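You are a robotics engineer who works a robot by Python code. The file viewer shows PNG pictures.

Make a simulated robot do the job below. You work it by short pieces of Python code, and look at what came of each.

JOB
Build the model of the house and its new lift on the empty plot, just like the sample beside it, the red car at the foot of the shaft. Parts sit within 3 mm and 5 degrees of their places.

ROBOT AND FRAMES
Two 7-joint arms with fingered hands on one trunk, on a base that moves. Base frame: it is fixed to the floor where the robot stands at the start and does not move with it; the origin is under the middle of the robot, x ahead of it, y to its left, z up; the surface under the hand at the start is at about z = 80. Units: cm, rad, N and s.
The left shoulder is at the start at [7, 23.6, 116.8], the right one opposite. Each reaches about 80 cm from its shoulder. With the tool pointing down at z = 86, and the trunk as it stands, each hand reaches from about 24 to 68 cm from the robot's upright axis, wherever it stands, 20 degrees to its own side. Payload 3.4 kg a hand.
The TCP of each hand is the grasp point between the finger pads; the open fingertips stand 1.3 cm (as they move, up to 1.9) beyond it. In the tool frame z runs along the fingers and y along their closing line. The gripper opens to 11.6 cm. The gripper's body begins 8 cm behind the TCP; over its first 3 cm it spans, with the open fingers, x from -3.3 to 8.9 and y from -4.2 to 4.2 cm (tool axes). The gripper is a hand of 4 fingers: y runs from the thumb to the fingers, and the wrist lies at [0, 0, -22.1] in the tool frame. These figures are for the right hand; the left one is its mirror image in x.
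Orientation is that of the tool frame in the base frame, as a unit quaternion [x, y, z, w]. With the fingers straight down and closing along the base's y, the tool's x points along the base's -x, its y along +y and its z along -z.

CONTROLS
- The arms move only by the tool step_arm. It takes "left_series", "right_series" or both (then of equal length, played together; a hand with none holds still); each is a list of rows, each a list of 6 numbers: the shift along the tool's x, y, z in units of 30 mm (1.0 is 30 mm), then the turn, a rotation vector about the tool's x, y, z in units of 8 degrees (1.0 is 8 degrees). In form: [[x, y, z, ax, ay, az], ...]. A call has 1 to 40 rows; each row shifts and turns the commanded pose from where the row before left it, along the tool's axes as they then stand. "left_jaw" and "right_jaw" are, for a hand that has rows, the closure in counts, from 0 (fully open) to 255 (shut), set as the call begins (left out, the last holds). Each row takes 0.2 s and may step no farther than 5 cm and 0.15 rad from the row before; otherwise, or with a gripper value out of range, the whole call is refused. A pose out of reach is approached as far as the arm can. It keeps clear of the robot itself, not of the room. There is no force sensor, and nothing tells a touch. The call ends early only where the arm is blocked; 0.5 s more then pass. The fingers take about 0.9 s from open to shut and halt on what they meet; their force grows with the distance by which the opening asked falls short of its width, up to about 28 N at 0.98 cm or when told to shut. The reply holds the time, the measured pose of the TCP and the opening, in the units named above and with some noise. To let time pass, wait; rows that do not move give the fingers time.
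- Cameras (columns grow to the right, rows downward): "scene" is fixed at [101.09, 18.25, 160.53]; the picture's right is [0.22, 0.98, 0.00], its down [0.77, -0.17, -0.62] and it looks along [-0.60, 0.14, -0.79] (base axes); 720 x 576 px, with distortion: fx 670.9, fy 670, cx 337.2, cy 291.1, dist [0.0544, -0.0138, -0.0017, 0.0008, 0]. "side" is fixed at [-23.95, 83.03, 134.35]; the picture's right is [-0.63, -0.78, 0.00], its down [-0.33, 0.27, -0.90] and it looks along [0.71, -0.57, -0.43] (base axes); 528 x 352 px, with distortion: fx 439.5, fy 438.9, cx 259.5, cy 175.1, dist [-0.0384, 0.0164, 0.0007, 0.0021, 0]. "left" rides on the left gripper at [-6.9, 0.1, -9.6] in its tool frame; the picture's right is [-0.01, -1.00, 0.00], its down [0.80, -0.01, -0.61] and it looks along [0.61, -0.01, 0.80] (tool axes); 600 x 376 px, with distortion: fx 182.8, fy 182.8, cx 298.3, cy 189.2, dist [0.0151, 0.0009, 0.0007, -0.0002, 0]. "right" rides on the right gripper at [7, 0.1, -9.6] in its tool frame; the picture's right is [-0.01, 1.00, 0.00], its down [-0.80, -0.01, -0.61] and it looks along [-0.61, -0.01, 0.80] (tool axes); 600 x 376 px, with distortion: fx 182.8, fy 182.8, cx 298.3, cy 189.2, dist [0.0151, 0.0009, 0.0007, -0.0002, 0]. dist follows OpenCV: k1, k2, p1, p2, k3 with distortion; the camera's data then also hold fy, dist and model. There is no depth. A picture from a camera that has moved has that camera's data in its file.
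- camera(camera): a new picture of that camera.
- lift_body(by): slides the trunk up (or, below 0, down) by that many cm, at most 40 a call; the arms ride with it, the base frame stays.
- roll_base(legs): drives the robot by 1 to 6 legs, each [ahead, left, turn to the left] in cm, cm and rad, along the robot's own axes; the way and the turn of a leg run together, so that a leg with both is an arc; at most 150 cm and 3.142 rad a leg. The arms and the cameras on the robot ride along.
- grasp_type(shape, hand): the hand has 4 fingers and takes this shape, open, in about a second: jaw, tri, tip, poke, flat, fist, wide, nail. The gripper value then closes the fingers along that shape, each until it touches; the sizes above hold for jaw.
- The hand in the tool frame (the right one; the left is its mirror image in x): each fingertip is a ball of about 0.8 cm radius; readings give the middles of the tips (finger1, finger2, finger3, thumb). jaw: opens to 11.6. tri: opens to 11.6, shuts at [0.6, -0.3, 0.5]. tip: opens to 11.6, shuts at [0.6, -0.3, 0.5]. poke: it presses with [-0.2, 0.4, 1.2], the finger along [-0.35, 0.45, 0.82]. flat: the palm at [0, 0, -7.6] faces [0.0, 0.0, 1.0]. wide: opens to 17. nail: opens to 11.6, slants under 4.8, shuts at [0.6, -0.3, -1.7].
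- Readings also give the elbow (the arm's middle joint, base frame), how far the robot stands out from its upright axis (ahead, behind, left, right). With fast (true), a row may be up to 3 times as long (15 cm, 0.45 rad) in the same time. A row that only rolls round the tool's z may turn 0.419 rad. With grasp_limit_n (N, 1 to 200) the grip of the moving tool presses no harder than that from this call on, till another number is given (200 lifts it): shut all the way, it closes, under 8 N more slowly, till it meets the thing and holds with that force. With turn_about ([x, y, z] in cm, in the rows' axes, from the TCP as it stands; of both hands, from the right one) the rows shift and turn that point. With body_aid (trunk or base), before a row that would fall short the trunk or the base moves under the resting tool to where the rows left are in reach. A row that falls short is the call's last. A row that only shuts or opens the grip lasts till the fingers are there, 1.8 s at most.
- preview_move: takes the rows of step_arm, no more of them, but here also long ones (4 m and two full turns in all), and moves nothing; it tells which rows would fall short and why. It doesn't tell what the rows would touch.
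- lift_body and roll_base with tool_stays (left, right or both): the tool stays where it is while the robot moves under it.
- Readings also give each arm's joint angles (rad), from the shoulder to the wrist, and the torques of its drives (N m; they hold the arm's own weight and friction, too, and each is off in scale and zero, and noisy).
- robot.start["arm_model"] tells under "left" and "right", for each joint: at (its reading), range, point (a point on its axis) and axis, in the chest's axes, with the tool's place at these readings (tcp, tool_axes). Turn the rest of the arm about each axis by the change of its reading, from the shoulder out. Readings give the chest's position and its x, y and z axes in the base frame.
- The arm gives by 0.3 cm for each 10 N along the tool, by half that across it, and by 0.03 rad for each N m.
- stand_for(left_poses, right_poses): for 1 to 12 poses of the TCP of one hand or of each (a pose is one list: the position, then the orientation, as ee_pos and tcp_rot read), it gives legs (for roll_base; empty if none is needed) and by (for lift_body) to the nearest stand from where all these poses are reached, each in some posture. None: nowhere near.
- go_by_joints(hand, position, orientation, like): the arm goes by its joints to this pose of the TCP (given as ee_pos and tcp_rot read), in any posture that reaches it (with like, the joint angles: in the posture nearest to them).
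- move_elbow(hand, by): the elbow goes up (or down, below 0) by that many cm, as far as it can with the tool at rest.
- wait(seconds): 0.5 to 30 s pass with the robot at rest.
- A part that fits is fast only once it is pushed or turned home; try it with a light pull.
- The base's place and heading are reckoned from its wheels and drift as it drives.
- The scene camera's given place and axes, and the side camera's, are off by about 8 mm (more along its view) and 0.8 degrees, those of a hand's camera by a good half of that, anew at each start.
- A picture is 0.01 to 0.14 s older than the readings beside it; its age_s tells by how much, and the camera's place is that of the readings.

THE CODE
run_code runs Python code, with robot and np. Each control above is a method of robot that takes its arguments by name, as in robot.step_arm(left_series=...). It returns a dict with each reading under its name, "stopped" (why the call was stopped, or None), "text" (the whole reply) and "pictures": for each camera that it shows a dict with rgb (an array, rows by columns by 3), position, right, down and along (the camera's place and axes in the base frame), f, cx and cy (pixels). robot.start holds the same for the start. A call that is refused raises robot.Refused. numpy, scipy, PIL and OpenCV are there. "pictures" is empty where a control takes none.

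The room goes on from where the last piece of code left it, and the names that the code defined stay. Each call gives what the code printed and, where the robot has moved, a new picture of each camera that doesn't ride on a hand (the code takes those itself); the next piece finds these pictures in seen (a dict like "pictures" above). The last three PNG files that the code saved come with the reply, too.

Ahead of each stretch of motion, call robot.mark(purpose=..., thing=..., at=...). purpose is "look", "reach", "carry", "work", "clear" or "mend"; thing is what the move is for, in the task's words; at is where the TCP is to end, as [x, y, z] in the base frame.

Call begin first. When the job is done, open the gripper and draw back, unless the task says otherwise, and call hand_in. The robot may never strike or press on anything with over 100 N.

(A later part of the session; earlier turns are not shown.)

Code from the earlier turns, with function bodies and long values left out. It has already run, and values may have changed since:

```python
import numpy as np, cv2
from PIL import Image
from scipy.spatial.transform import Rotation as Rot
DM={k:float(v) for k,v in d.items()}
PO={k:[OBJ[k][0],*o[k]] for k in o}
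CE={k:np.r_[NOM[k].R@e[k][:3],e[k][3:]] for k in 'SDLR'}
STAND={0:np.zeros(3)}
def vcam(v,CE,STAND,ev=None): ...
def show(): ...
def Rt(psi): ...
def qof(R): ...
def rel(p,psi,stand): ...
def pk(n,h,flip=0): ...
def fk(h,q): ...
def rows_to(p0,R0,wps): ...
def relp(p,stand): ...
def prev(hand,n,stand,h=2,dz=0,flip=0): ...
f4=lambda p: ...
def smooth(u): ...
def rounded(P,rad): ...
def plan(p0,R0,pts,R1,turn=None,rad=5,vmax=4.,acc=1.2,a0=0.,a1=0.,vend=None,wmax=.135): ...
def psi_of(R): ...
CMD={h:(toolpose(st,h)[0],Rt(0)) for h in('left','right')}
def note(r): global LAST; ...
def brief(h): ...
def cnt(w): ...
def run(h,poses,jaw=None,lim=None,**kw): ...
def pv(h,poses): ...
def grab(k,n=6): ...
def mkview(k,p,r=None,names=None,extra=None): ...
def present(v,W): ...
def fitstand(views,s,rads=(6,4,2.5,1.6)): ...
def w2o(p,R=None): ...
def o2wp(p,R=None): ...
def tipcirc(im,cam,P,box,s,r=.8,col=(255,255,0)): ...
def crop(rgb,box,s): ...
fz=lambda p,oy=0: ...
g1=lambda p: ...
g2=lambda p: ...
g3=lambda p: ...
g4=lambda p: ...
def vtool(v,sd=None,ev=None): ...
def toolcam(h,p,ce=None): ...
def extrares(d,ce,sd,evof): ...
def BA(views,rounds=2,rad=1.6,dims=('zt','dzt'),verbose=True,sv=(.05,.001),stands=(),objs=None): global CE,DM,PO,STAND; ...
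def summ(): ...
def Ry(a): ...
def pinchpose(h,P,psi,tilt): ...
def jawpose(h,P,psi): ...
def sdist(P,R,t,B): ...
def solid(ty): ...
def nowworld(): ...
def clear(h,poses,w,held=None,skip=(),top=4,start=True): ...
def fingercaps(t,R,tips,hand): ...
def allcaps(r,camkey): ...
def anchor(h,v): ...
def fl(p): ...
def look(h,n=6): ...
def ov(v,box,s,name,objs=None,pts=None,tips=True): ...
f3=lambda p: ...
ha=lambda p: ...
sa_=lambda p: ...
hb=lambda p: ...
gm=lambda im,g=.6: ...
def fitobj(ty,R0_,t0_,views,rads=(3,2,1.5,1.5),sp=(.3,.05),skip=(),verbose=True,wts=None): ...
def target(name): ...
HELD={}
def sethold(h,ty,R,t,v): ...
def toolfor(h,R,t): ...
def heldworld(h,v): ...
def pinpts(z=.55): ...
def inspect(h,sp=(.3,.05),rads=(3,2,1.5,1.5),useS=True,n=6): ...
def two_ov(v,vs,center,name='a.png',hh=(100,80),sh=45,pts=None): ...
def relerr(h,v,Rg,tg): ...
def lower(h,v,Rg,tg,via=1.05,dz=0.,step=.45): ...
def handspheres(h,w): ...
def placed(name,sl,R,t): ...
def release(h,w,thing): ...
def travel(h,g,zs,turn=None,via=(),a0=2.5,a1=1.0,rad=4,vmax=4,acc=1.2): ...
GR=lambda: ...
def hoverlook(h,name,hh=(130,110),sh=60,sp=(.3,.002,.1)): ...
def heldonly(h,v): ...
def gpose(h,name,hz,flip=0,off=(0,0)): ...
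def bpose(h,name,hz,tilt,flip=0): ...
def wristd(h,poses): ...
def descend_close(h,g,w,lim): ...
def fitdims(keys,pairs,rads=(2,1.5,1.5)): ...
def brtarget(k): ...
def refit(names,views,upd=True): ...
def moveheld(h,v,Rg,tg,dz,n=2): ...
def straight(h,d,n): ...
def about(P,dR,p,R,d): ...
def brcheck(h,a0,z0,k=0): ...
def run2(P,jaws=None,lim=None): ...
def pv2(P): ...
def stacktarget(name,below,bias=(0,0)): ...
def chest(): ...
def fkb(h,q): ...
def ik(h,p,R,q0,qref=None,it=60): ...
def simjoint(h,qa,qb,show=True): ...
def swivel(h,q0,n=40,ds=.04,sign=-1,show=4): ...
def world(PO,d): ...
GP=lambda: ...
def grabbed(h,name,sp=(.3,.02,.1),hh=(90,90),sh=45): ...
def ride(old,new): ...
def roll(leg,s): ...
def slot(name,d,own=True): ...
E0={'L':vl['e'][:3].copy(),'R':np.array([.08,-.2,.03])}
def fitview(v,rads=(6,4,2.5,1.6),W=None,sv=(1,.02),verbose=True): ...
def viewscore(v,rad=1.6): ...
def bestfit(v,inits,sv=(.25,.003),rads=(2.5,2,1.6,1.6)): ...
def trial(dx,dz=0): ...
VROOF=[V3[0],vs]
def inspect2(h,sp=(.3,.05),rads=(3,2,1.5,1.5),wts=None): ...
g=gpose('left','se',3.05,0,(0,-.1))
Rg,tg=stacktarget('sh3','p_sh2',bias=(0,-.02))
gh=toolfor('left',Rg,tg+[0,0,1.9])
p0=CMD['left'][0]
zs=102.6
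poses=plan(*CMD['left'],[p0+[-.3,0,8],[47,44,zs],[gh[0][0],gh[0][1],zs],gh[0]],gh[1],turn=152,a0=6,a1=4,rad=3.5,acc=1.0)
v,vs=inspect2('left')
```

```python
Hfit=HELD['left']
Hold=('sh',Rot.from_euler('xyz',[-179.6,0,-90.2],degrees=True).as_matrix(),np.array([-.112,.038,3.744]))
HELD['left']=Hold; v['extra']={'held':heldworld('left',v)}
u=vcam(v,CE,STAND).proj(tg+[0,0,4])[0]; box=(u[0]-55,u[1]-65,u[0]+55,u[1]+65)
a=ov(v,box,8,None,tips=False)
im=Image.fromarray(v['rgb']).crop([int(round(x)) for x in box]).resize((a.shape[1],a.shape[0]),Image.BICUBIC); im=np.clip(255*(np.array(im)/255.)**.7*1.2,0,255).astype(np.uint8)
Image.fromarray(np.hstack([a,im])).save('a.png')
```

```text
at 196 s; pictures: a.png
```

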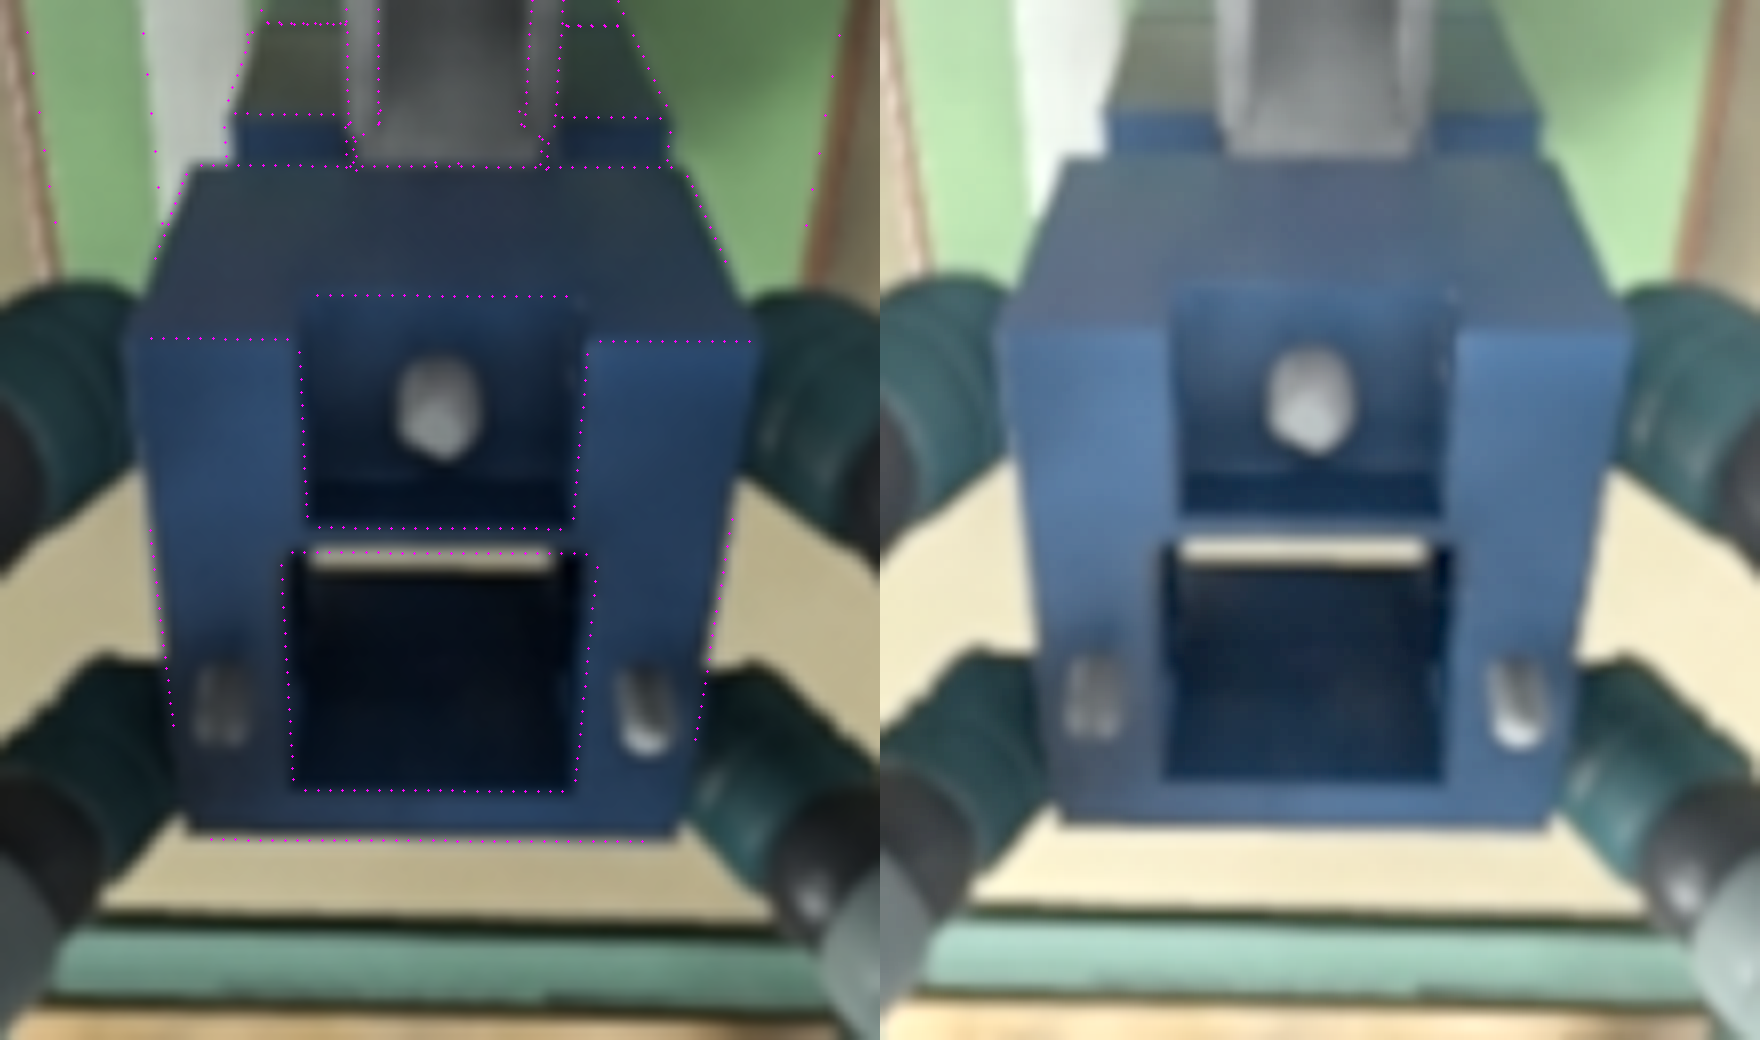

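```python
relerr('left',v,Rg,tg)
ty,R,t=heldworld('left',v); R,t=fitobj(ty,R,t,[v,vs],sp=(.03,.003,.005),rads=(1.2,1.2)); 
print(Rg.T@(t-tg))
vs['extra']=v['extra']; two_ov(v,vs,tg+[0,0,2.],hh=(100,100),sh=45)
```

```text
part vs seat (seat axes): d [-0.129  0.034  1.699] rot [ 0.46  0.15 -0.06]
fit sh t [42.163 15.26  94.406] yaw 5.6 tilt [-0.1 -0.4] shift [-0.002  0.026  0.015] [-0.1 -0.3 -0. ] n [271, 40] med 0.6 sd [0.007 0.007 0.008 0.094 0.116 0.103]
[-0.128  0.06   1.714]
at 196 s; pictures: a.png
```

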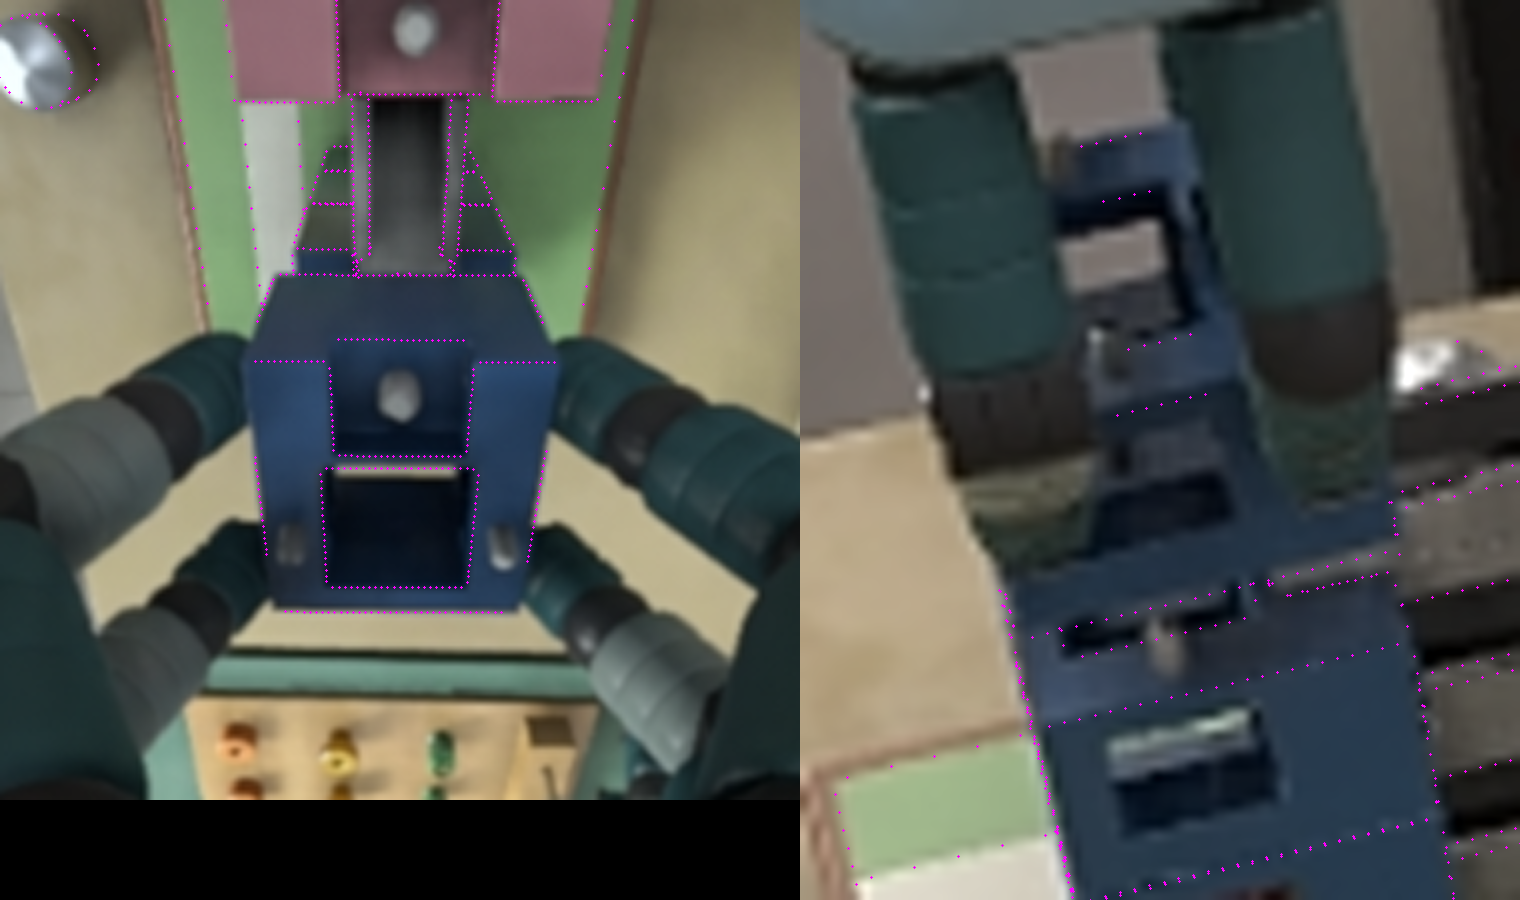

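```python
moveheld('left',v,Rg,tg+Rg@[0,-.012,0],1.12,n=2)
v,vs=inspect2('left',sp=(.01,.002),rads=(1.2,))
print('actual - commanded',w2o(*vtool(v))[0]-CMD['left'][0])
relerr('left',v,Rg,tg); two_ov(v,vs,tg+[0,0,2.],hh=(100,100),sh=45)
```

```text
left t 197.1 stop None pos [42.03 14.6  97.52] psi 94.9 err [ 0.076  0.015 -0.037] [ 0.07  0.18 -0.14] w 4.12 
   q [1.785, -0.054, -1.688, 1.466, -1.342, 1.461, 1.592] elbow [37.2, 44.94, 122.14] chest [3.64, 25.85, 116.75]
550 [-0.164 -0.119  0.018] [ 0.03  0.13 -0.02]
550 [-0.164 -0.118  0.018] [ 0.02  0.13 -0.02]
550 [-0.164 -0.119  0.019] [ 0.03  0.13 -0.02]
550 [-0.164 -0.118  0.019] [ 0.02  0.13 -0.02]
fit sh t [42.303 15.274 93.824] yaw 5.6 tilt [ 0.2 -0.1] shift [-0.012  0.022  0.014] [ 0.1 -0.1 -0.1] n [256, 45] med 0.49 sd [0.005 0.005 0.006 0.074 0.084 0.079]
actual - commanded [ 0.042  0.047 -0.002]
part vs seat (seat axes): d [0.013 0.06  1.132] rot [ 0.14  0.23 -0.12]
at 197 s; pictures: scene, side, a.png
```

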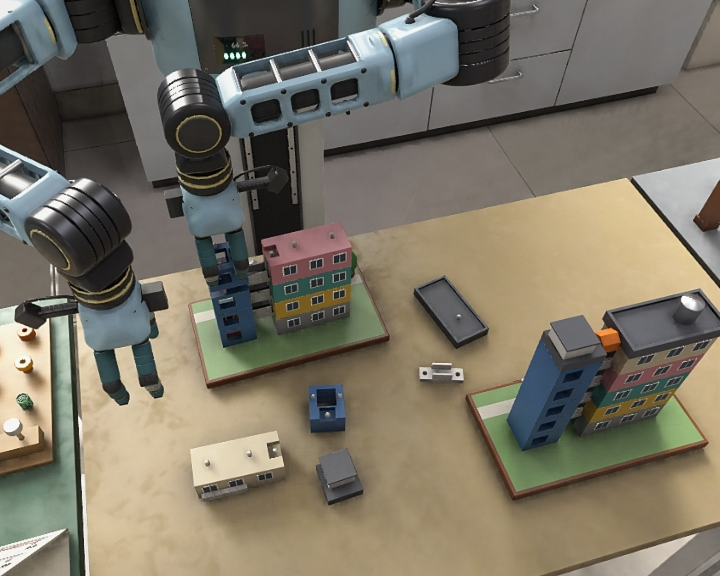

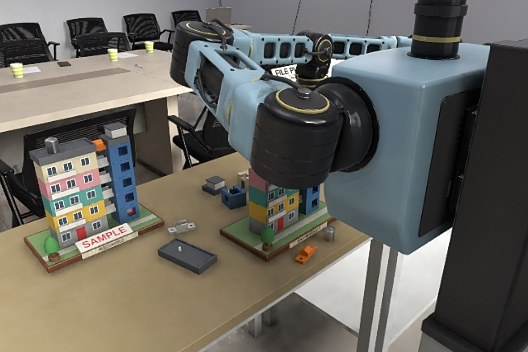

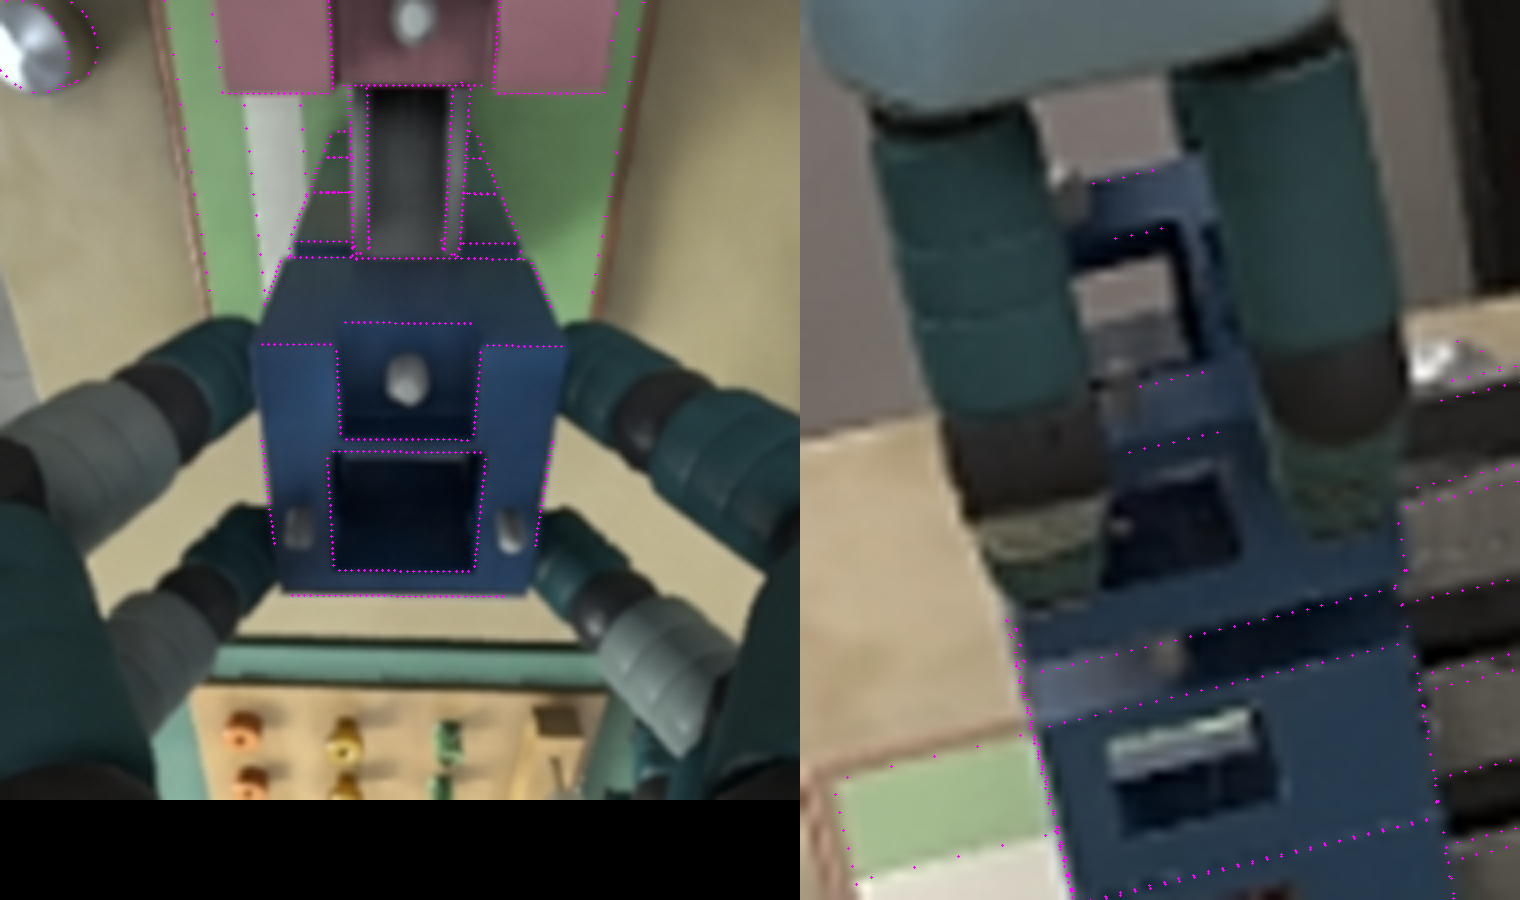

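```python
p,R=CMD['left']; d=Rg@[0,-.045,0]
run('left',[(p+d+[0,0,-.15],R),(p+d+[0,0,-.5],R),(p+d+[0,0,-.9],R),(p+d+[0,0,-1.22],R)])
v,vs=inspect2('left',sp=(.05,.004),rads=(1.5,1.2))
print('actual - commanded',w2o(*vtool(v))[0]-CMD['left'][0])
relerr('left',v,Rg,tg); two_ov(v,vs,tg+[0,0,2.],hh=(100,100),sh=45)
```

```text
left t 198.3 stop None pos [41.97 14.51 96.4 ] psi 94.9 err [ 0.012 -0.031  0.063] [-0.08 -0.15 -0.14] w 4.12 
   q [1.772, -0.059, -1.707, 1.473, -1.363, 1.436, 1.602] elbow [37.15, 44.98, 121.67] chest [3.62, 25.85, 116.76]
538 [-0.114 -0.165  0.072] [-0.01  0.23 -0.05]
538 [-0.114 -0.164  0.073] [-0.02  0.23 -0.05]
538 [-0.114 -0.164  0.073] [-0.02  0.23 -0.05]
538 [-0.114 -0.165  0.072] [-0.02  0.23 -0.05]
fit sh t [42.309 15.155 92.673] yaw 5.7 tilt [-0.5 -0.1] shift [0.021 0.01  0.008] [ 0.1 -0.3  0.1] n [262, 40] med 0.49 sd [0.008 0.008 0.009 0.095 0.132 0.106]
actual - commanded [-0.007 -0.031  0.059]
part vs seat (seat axes): d [ 0.007 -0.059 -0.019] rot [ 0.07 -0.49  0.03]
at 198 s; pictures: scene, side, a.png
```

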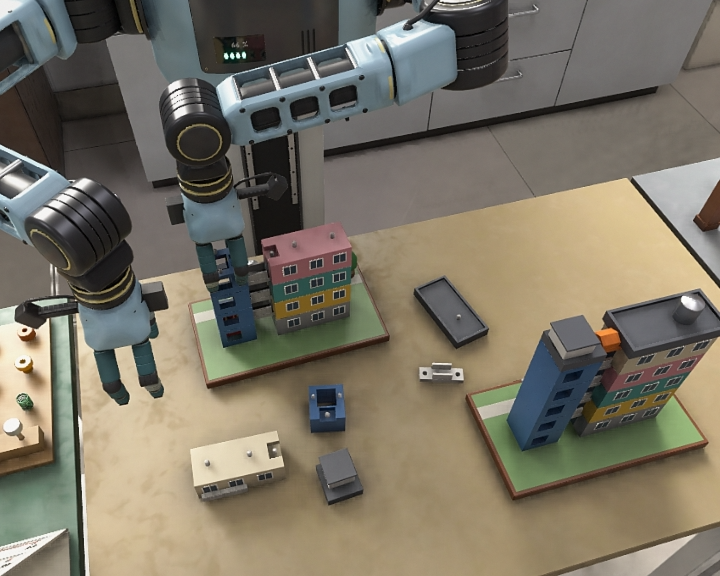

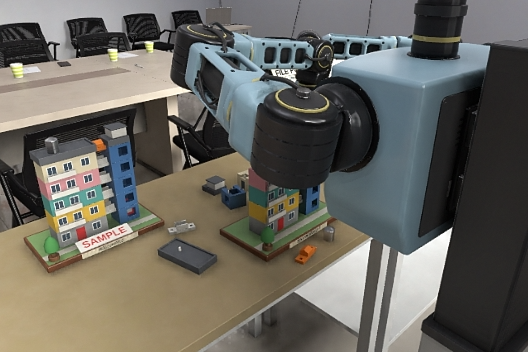

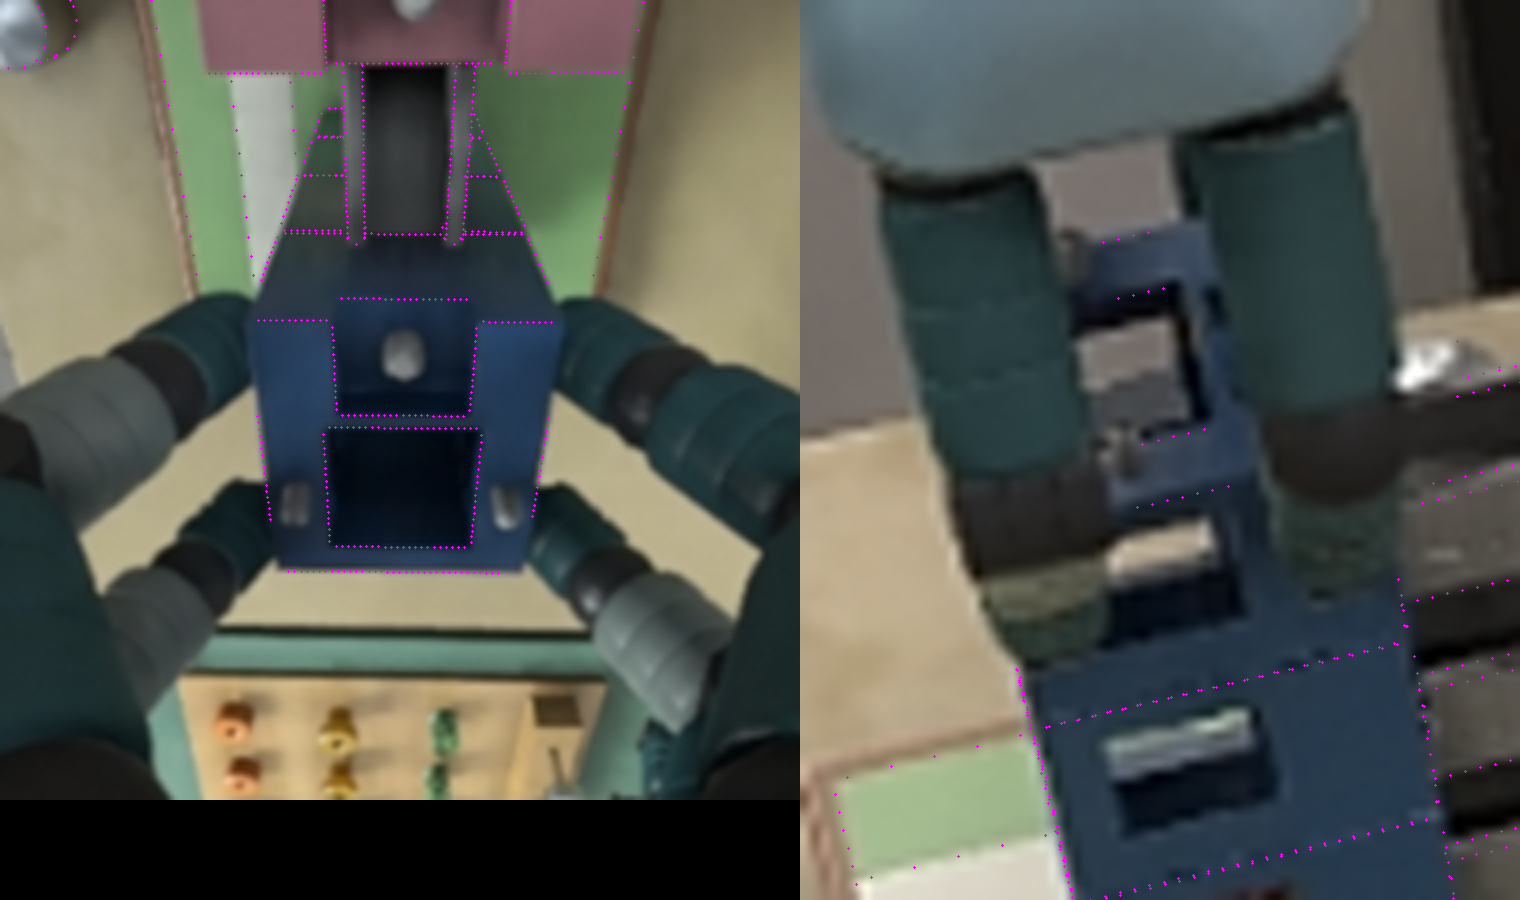

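```python
ty,R,t=v['extra']['held']
Rs,ts=fitobj(*world(PO,DM)['p_st3'],[v,vs],skip={'p_st3'},sp=(.1,.003,.05),rads=(2,1.5,1.5))
pa=ts+Rs@[0,DM['pn'],3.]; pb=t+R@[0,DM['sn'],3.]; print(np.linalg.norm(pa-pb),Rg.T@(pa-pb))
```

```text
fit st t [41.198 26.227 92.726] yaw 6.2 tilt [-0.1 -0.1] shift [-0.002  0.009  0.034] [ 0.1 -0.1  0.1] n [152, 182] med 0.44 sd [0.009 0.006 0.009 0.093 0.125 0.071]
4.72595737236028 [0.055 4.725 0.042]
at 198 s; pictures: none, as the robot has not moved
```

```python
p,R=CMD['left']
run('left',[(p+Rg@[0,.08,.03],R)])
v,vs=inspect2('left',sp=(.05,.004),rads=(1.5,1.2))
relerr('left',v,Rg,tg)
ty,R,t=v['extra']['held']
Rs,ts=fitobj(*world(PO,DM)['p_st3'],[v,vs],skip={'p_st3'},sp=(.1,.003,.05),rads=(2,1.5,1.5))
pa=ts+Rs@[0,DM['pn'],3.]; pb=t+R@[0,DM['sn'],3.]; print(np.linalg.norm(pa-pb),Rg.T@(pa-pb))
```

```text
left t 198.8 stop None pos [41.95 14.38 96.4 ] psi 94.9 err [-0.    -0.24   0.033] [-0.08 -0.15 -0.14] w 4.12 
   q [1.772, -0.058, -1.707, 1.477, -1.361, 1.436, 1.604] elbow [37.15, 44.98, 121.67] chest [3.62, 25.84, 116.75]
532 [-0.075 -0.173  0.031] [-0.03  0.22 -0.06]
532 [-0.076 -0.174  0.03 ] [-0.03  0.22 -0.06]
533 [-0.075 -0.174  0.03 ] [-0.03  0.22 -0.06]
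533 [-0.075 -0.173  0.031] [-0.03  0.22 -0.06]
fit sh t [42.298 15.175 92.651] yaw 5.8 tilt [-0.5 -0.1] shift [0.01  0.004 0.006] [ 0.  -0.1  0.1] n [267, 42] med 0.47 sd [0.008 0.008 0.009 0.092 0.132 0.101]
part vs seat (seat axes): d [-0.002 -0.038 -0.041] rot [ 0.09 -0.52  0.09]
fit st t [41.193 26.223 92.727] yaw 6.3 tilt [-0.2 -0.1] shift [-0.007  0.005  0.035] [ 0.1 -0.2  0.2] n [152, 176] med 0.38 sd [0.009 0.006 0.009 0.094 0.125 0.07 ]
4.706512322536414 [0.07  4.705 0.071]
at 199 s; pictures: scene, side
```

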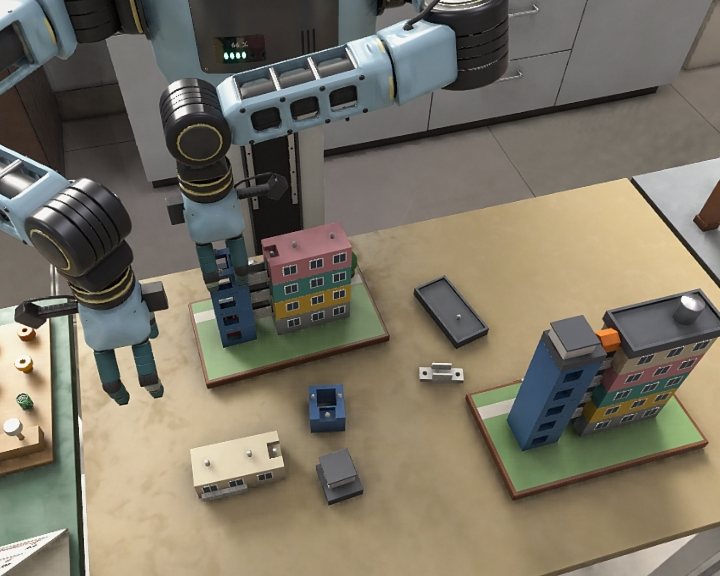

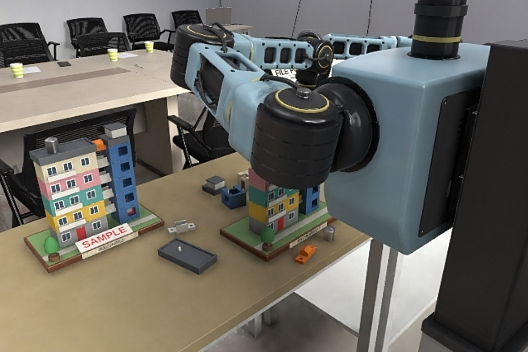

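```python
p,R=CMD['left']
run('left',[(p+Rg@[0,.045,0],R)])
v,vs=inspect2('left',sp=(.05,.004),rads=(1.5,1.2))
relerr('left',v,Rg,tg)
ty,R,t=v['extra']['held']
Rs,ts=fitobj(*world(PO,DM)['p_st3'],[v,vs],skip={'p_st3'},sp=(.1,.003,.05),rads=(2,1.5,1.5))
pa=ts+Rs@[0,DM['pn'],3.]; pb=t+R@[0,DM['sn'],3.]; print(np.linalg.norm(pa-pb),Rg.T@(pa-pb))
```

```text
left t 199.4 stop None pos [41.96 14.65 96.41] psi 94.9 err [ 0.014 -0.015  0.043] [-0.08 -0.15 -0.14] w 4.12 
   q [1.772, -0.054, -1.707, 1.48, -1.363, 1.435, 1.604] elbow [37.02, 44.65, 121.72] chest [3.61, 25.84, 116.76]
560 [-0.23  -0.114  0.083] [-0.07  0.02  0.06]
560 [-0.23  -0.114  0.083] [-0.07  0.02  0.06]
560 [-0.23  -0.114  0.083] [-0.07  0.02  0.06]
560 [-0.23  -0.114  0.083] [-0.07  0.02  0.06]
fit sh t [42.279 15.239 92.646] yaw 5.7 tilt [-0.6 -0.1] shift [-0.001 -0.003  0.001] [-0.1 -0.  -0.1] n [260, 38] med 0.44 sd [0.008 0.008 0.009 0.095 0.131 0.104]
part vs seat (seat axes): d [-0.014  0.027 -0.046] rot [ 0.02 -0.61 -0.02]
fit st t [41.189 26.223 92.728] yaw 6.3 tilt [-0.1 -0. ] shift [-0.011  0.005  0.036] [ 0.  -0.1  0.2] n [152, 175] med 0.33 sd [0.009 0.006 0.009 0.094 0.125 0.071]
4.639320686497048 [0.084 4.638 0.08 ]
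at 199 s; pictures: scene, side
```

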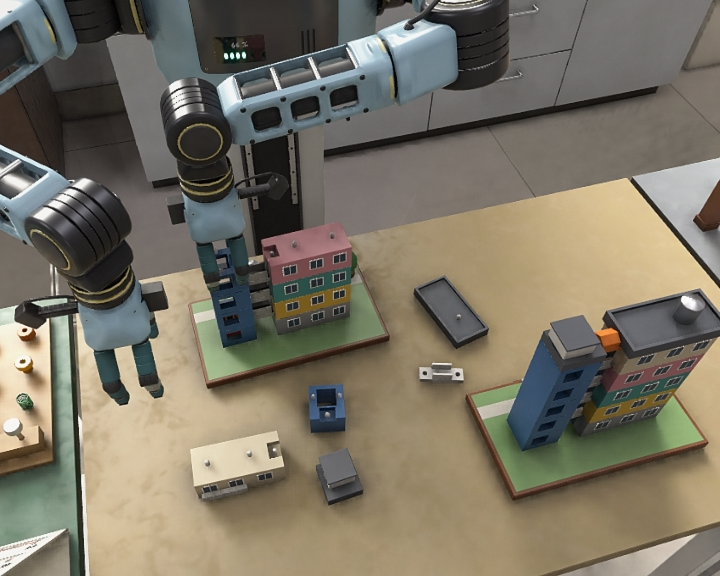

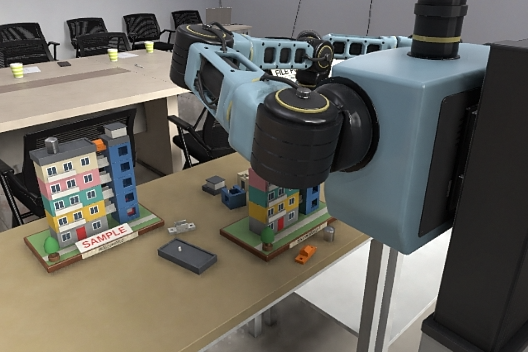

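```python
placed('p_sh3','sh3',R,t); PO['p_st3'][1:4]=[41.193,26.223,np.radians(6.2)]; anchor('left',v)
release('left',6.6,'blue shaft piece')
Rg,tg=brtarget(3); yb=np.degrees(np.arctan2(Rg[1,0],Rg[0,0]))
for flip in(0,-180):
    for tilt in (17,20):
        g=bpose('left','b3',1.33,tilt,flip); print('flip',flip,'tilt',tilt); clear('left',[(g[0]+[0,0,6],g[1]),g],3.4,start=False,top=6,skip={'b3'})
        for sh in (0,.3):
            gp=w2o(*pinchpose('left',tg+[0,0,1.33]+Rg@[0,sh*(1 if flip==0 else -1),0],yb+90+flip,tilt))
            for w in(0,1.5,3.2): print(' shift',sh,'w',w,end=' '); clear('left',[gp],w,start=False,top=2)
```

```text
left t 200.5 stop None pos [41.98 14.67 96.37] psi 94.9 err [0.069 0.076 0.009] [-0.01 -0.04 -0.09] w 6.55 
   q [1.772, -0.054, -1.709, 1.48, -1.363, 1.435, 1.604] elbow [37.02, 44.65, 121.72] chest [3.62, 25.85, 116.75]
pin spacing 4.638 yaw 5.07 vs nominal [0.016 0.027 0.   ]
flip 0 tilt 17
clear [('table', (0.27, 0)), ('s_cap', (1.7, 0)), ('roof', (2.05, 0)), ('s_sh4', (2.07, 0)), ('splot', (2.16, 0)), ('s_sh3', (3.86, 0))] of 2
 shift 0 w 0 clear [('p_sh3', (0.4, 0)), ('p_st3', (0.86, 0))] of 1
 shift 0 w 1.5 clear [('p_sh3', (0.05, 0)), ('p_st3', (0.83, 0))] of 1
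 shift 0 w 3.2 clear [('p_sh3', (0.24, 0)), ('p_st3', (0.81, 0))] of 1
 shift 0.3 w 0 clear [('p_sh3', (0.57, 0)), ('p_st3', (0.58, 0))] of 1
 shift 0.3 w 1.5 clear [('p_sh3', (0.35, 0)), ('p_st3', (0.55, 0))] of 1
 shift 0.3 w 3.2 clear [('p_sh3', (0.44, 0)), ('p_st3', (0.53, 0))] of 1
flip 0 tilt 20
clear [('table', (0.29, 0)), ('s_cap', (1.27, 0)), ('s_sh4', (1.61, 0)), ('roof', (1.97, 0)), ('splot', (2.08, 0)), ('s_sh3', (3.28, 0))] of 2
 shift 0 w 0 clear [('p_sh3', (0.48, 0)), ('p_st3', (0.86, 0))] of 1
 shift 0 w 1.5 clear [('p_sh3', (0.15, 0)), ('p_st3', (0.83, 0))] of 1
 shift 0 w 3.2 clear [('p_sh3', (0.33, 0)), ('p_st3', (0.81, 0))] of 1
 shift 0.3 w 0 clear [('p_st3', (0.58, 0)), ('p_sh3', (0.68, 0))] of 1
 shift 0.3 w 1.5 clear [('p_sh3', (0.42, 0)), ('p_st3', (0.55, 0))] of 1
 shift 0.3 w 3.2 clear [('p_st3', (0.53, 0)), ('p_sh3', (0.55, 0))] of 1
flip -180 tilt 17
clear [('table', (0.27, 0)), ('splot', (0.37, 0)), ('roof', (1.84, 0)), ('s_sh1', (5.22, 0)), ('s_sh2', (5.22, 0)), ('s_sh0', (5.27, 0))] of 2
 shift 0 w 0 clear [('p_st3', (0.57, 0)), ('p_sh3', (0.86, 0))] of 1
 shift 0 w 1.5 clear [('p_st3', (0.57, 0)), ('p_sh3', (0.84, 0))] of 1
 shift 0 w 3.2 clear [('p_st3', (0.58, 0)), ('p_sh3', (0.84, 0))] of 1
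 shift 0.3 w 0 clear [('p_st3', (0.57, 0)), ('p_sh3', (0.59, 0))] of 1
 shift 0.3 w 1.5 clear [('p_sh3', (0.56, 0)), ('p_st3', (0.57, 0))] of 1
 shift 0.3 w 3.2 clear [('p_sh3', (0.56, 0)), ('p_st3', (0.58, 0))] of 1
flip -180 tilt 20
clear [('table', (0.29, 0)), ('splot', (0.44, 0)), ('roof', (1.92, 0)), ('s_sh1', (5.46, 0)), ('s_sh2', (5.47, 0)), ('s_sh0', (5.48, 0))] of 2
 shift 0 w 0 clear [('p_st3', (0.76, 0)), ('p_sh3', (0.87, 0))] of 1
 shift 0 w 1.5 clear [('p_st3', (0.73, 0)), ('p_sh3', (0.84, 0))] of 1
 shift 0 w 3.2 clear [('p_st3', (0.71, 0)), ('p_sh3', (0.84, 0))] of 1
 shift 0.3 w 0 clear [('p_sh3', (0.59, 0)), ('p_st3', (0.77, 0))] of 1
 shift 0.3 w 1.5 clear [('p_sh3', (0.56, 0)), ('p_st3', (0.78, 0))] of 1
 shift 0.3 w 3.2 clear [('p_sh3', (0.56, 0)), ('p_st3', (0.79, 0))] of 1
at 201 s; pictures: scene, side
```

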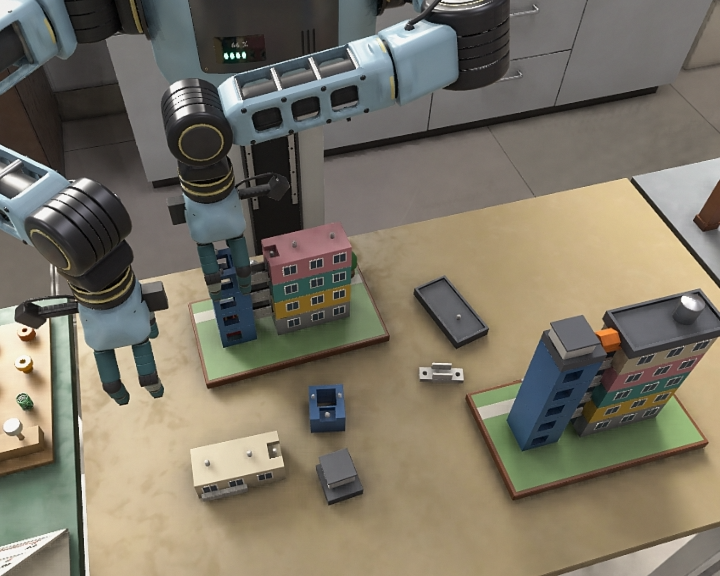

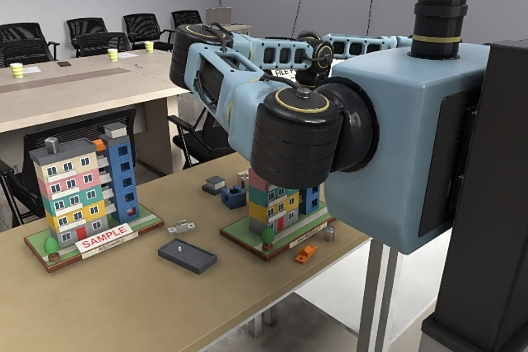

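```python
def bpose2(h,name,hz,tilt,flip,sh):
    yaw=PO[name][3]; psi=np.degrees(yaw)+90+flip; az=np.radians(psi+(180 if h=='right' else 0))
    return w2o(*pinchpose(h,[PO[name][1]+sh*np.cos(az),PO[name][2]+sh*np.sin(az),DM['zt']+hz],psi,tilt))
gb=bpose2('left','b3',1.33,17,0,.28); ghb=(gb[0]+[0,0,3.],gb[1]); p0=CMD['left'][0]
pl=plan(*CMD['left'],[p0+[0,0,4.5],[50,27,p0[2]+4.0],ghb[0]+[-.5,-1,4],ghb[0]],ghb[1],a0=4,a1=1,rad=4)
wristd('left',pl+[gb]); clear('left',pl,6.6,top=8); pv('left',pl+[gb]); print(np.array([p for p,R in pl]).round(1))
```

```text
wrist distance 44.2 .. 47.6
clear [('p_sh3', (0.98, 0)), ('p_st3', (1.83, 4)), ('s_cap', (2.17, 13)), ('p_sh2', (2.65, 0)), ('roof', (2.83, 13)), ('p_br2', (3.13, 0)), ('b3', (3.13, 13)), ('splot', (3.24, 13))] of 14
preview 15 rows: every row is in reach
[[ 41.9  14.6  97.1]
 [ 42.   14.8  98.9]
 [ 43.3  16.7 100.6]
 [ 45.2  19.6 100.7]
 [ 47.1  22.5 100.5]
 [ 48.9  25.5 100.2]
 [ 50.3  28.3  99. ]
 [ 51.2  31.   96.8]
 [ 52.   33.5  94.6]
 [ 52.7  36.   92.3]
 [ 53.5  38.4  89.9]
 [ 54.   39.8  87.6]
 [ 54.2  40.4  85.9]
 [ 54.3  40.5  85.1]]
at 201 s; pictures: scene, side
```

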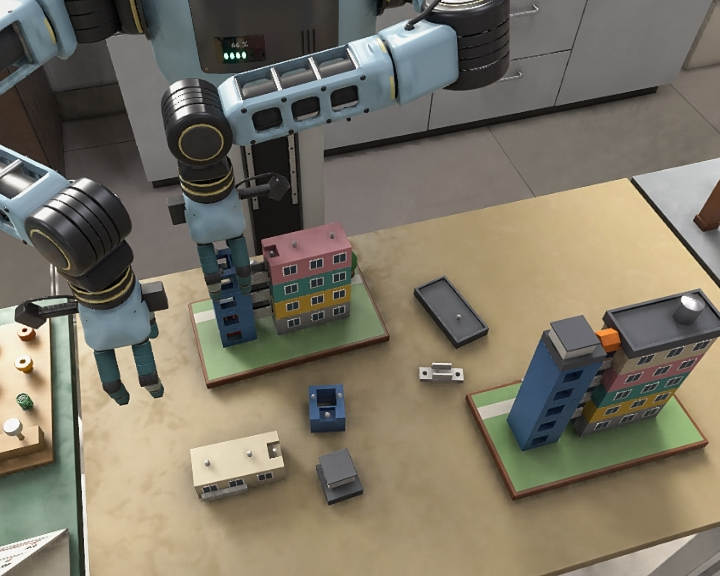

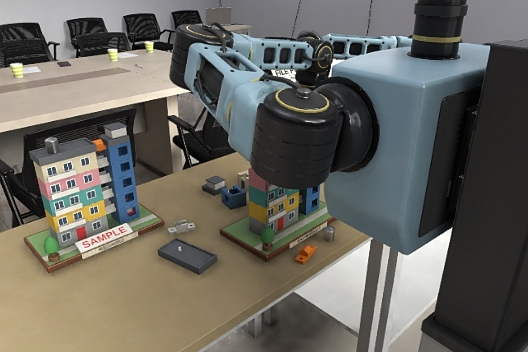

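```python
robot.mark(purpose='reach',thing='white bridge',at=fl(gb[0]))
run('left',pl)
vl,vs,Rb,tb=hoverlook('left','b3',hh=(100,80),sh=40)
print(PO['b3']); VROOF.append(vl)
refit(['p_st3','p_sh3'],[vs,vl],upd=False)
ov(vl,(0,0,600,376),3,'b.png')
```

```text
left t 204.9 stop None pos [54.31 40.54 85.09] psi 75.9 err [ 0.006 -0.007 -0.057] [0.12 0.01 0.26] w 6.61 
   q [1.436, 0.733, -1.702, 1.487, -1.384, 1.199, 0.45] elbow [32.43, 65.42, 113.36] chest [3.6, 25.89, 116.95]
view L e [-0.146  0.104 -0.05 ] [-0.18 -0.14  0.03] med px 0.21 n 402
fit br t [54.834 42.555 79.676] yaw -14.0 tilt [ 0.1 -0. ] shift [0.001 0.025 0.044] [ 0.   0.1 -0. ] n [223, 10] med 0.38 sd [0.004 0.011 0.018 0.1   0.102 0.095]
['br', np.float64(54.832729675550155), np.float64(42.52976302322725), np.float64(-0.2436514048107113)]
fit st t [41.2   26.216 92.731] yaw 6.2 tilt [-0.2  0. ] shift [ 0.007 -0.007  0.039] [-0.  -0.2 -0. ] n [181, 0] med 0.3 sd [0.049 0.012 0.054 0.138 0.124 0.148]
fit sh t [42.268 15.32  92.705] yaw 5.6 tilt [-0.  -0.1] shift [-0.011  0.081  0.013] [ 0.1 -0.  -0.1] n [146, 0] med 0.29 sd [0.063 0.011 0.068 0.148 0.142 0.215]
at 205 s; pictures: scene, side, a.png, b.png
```

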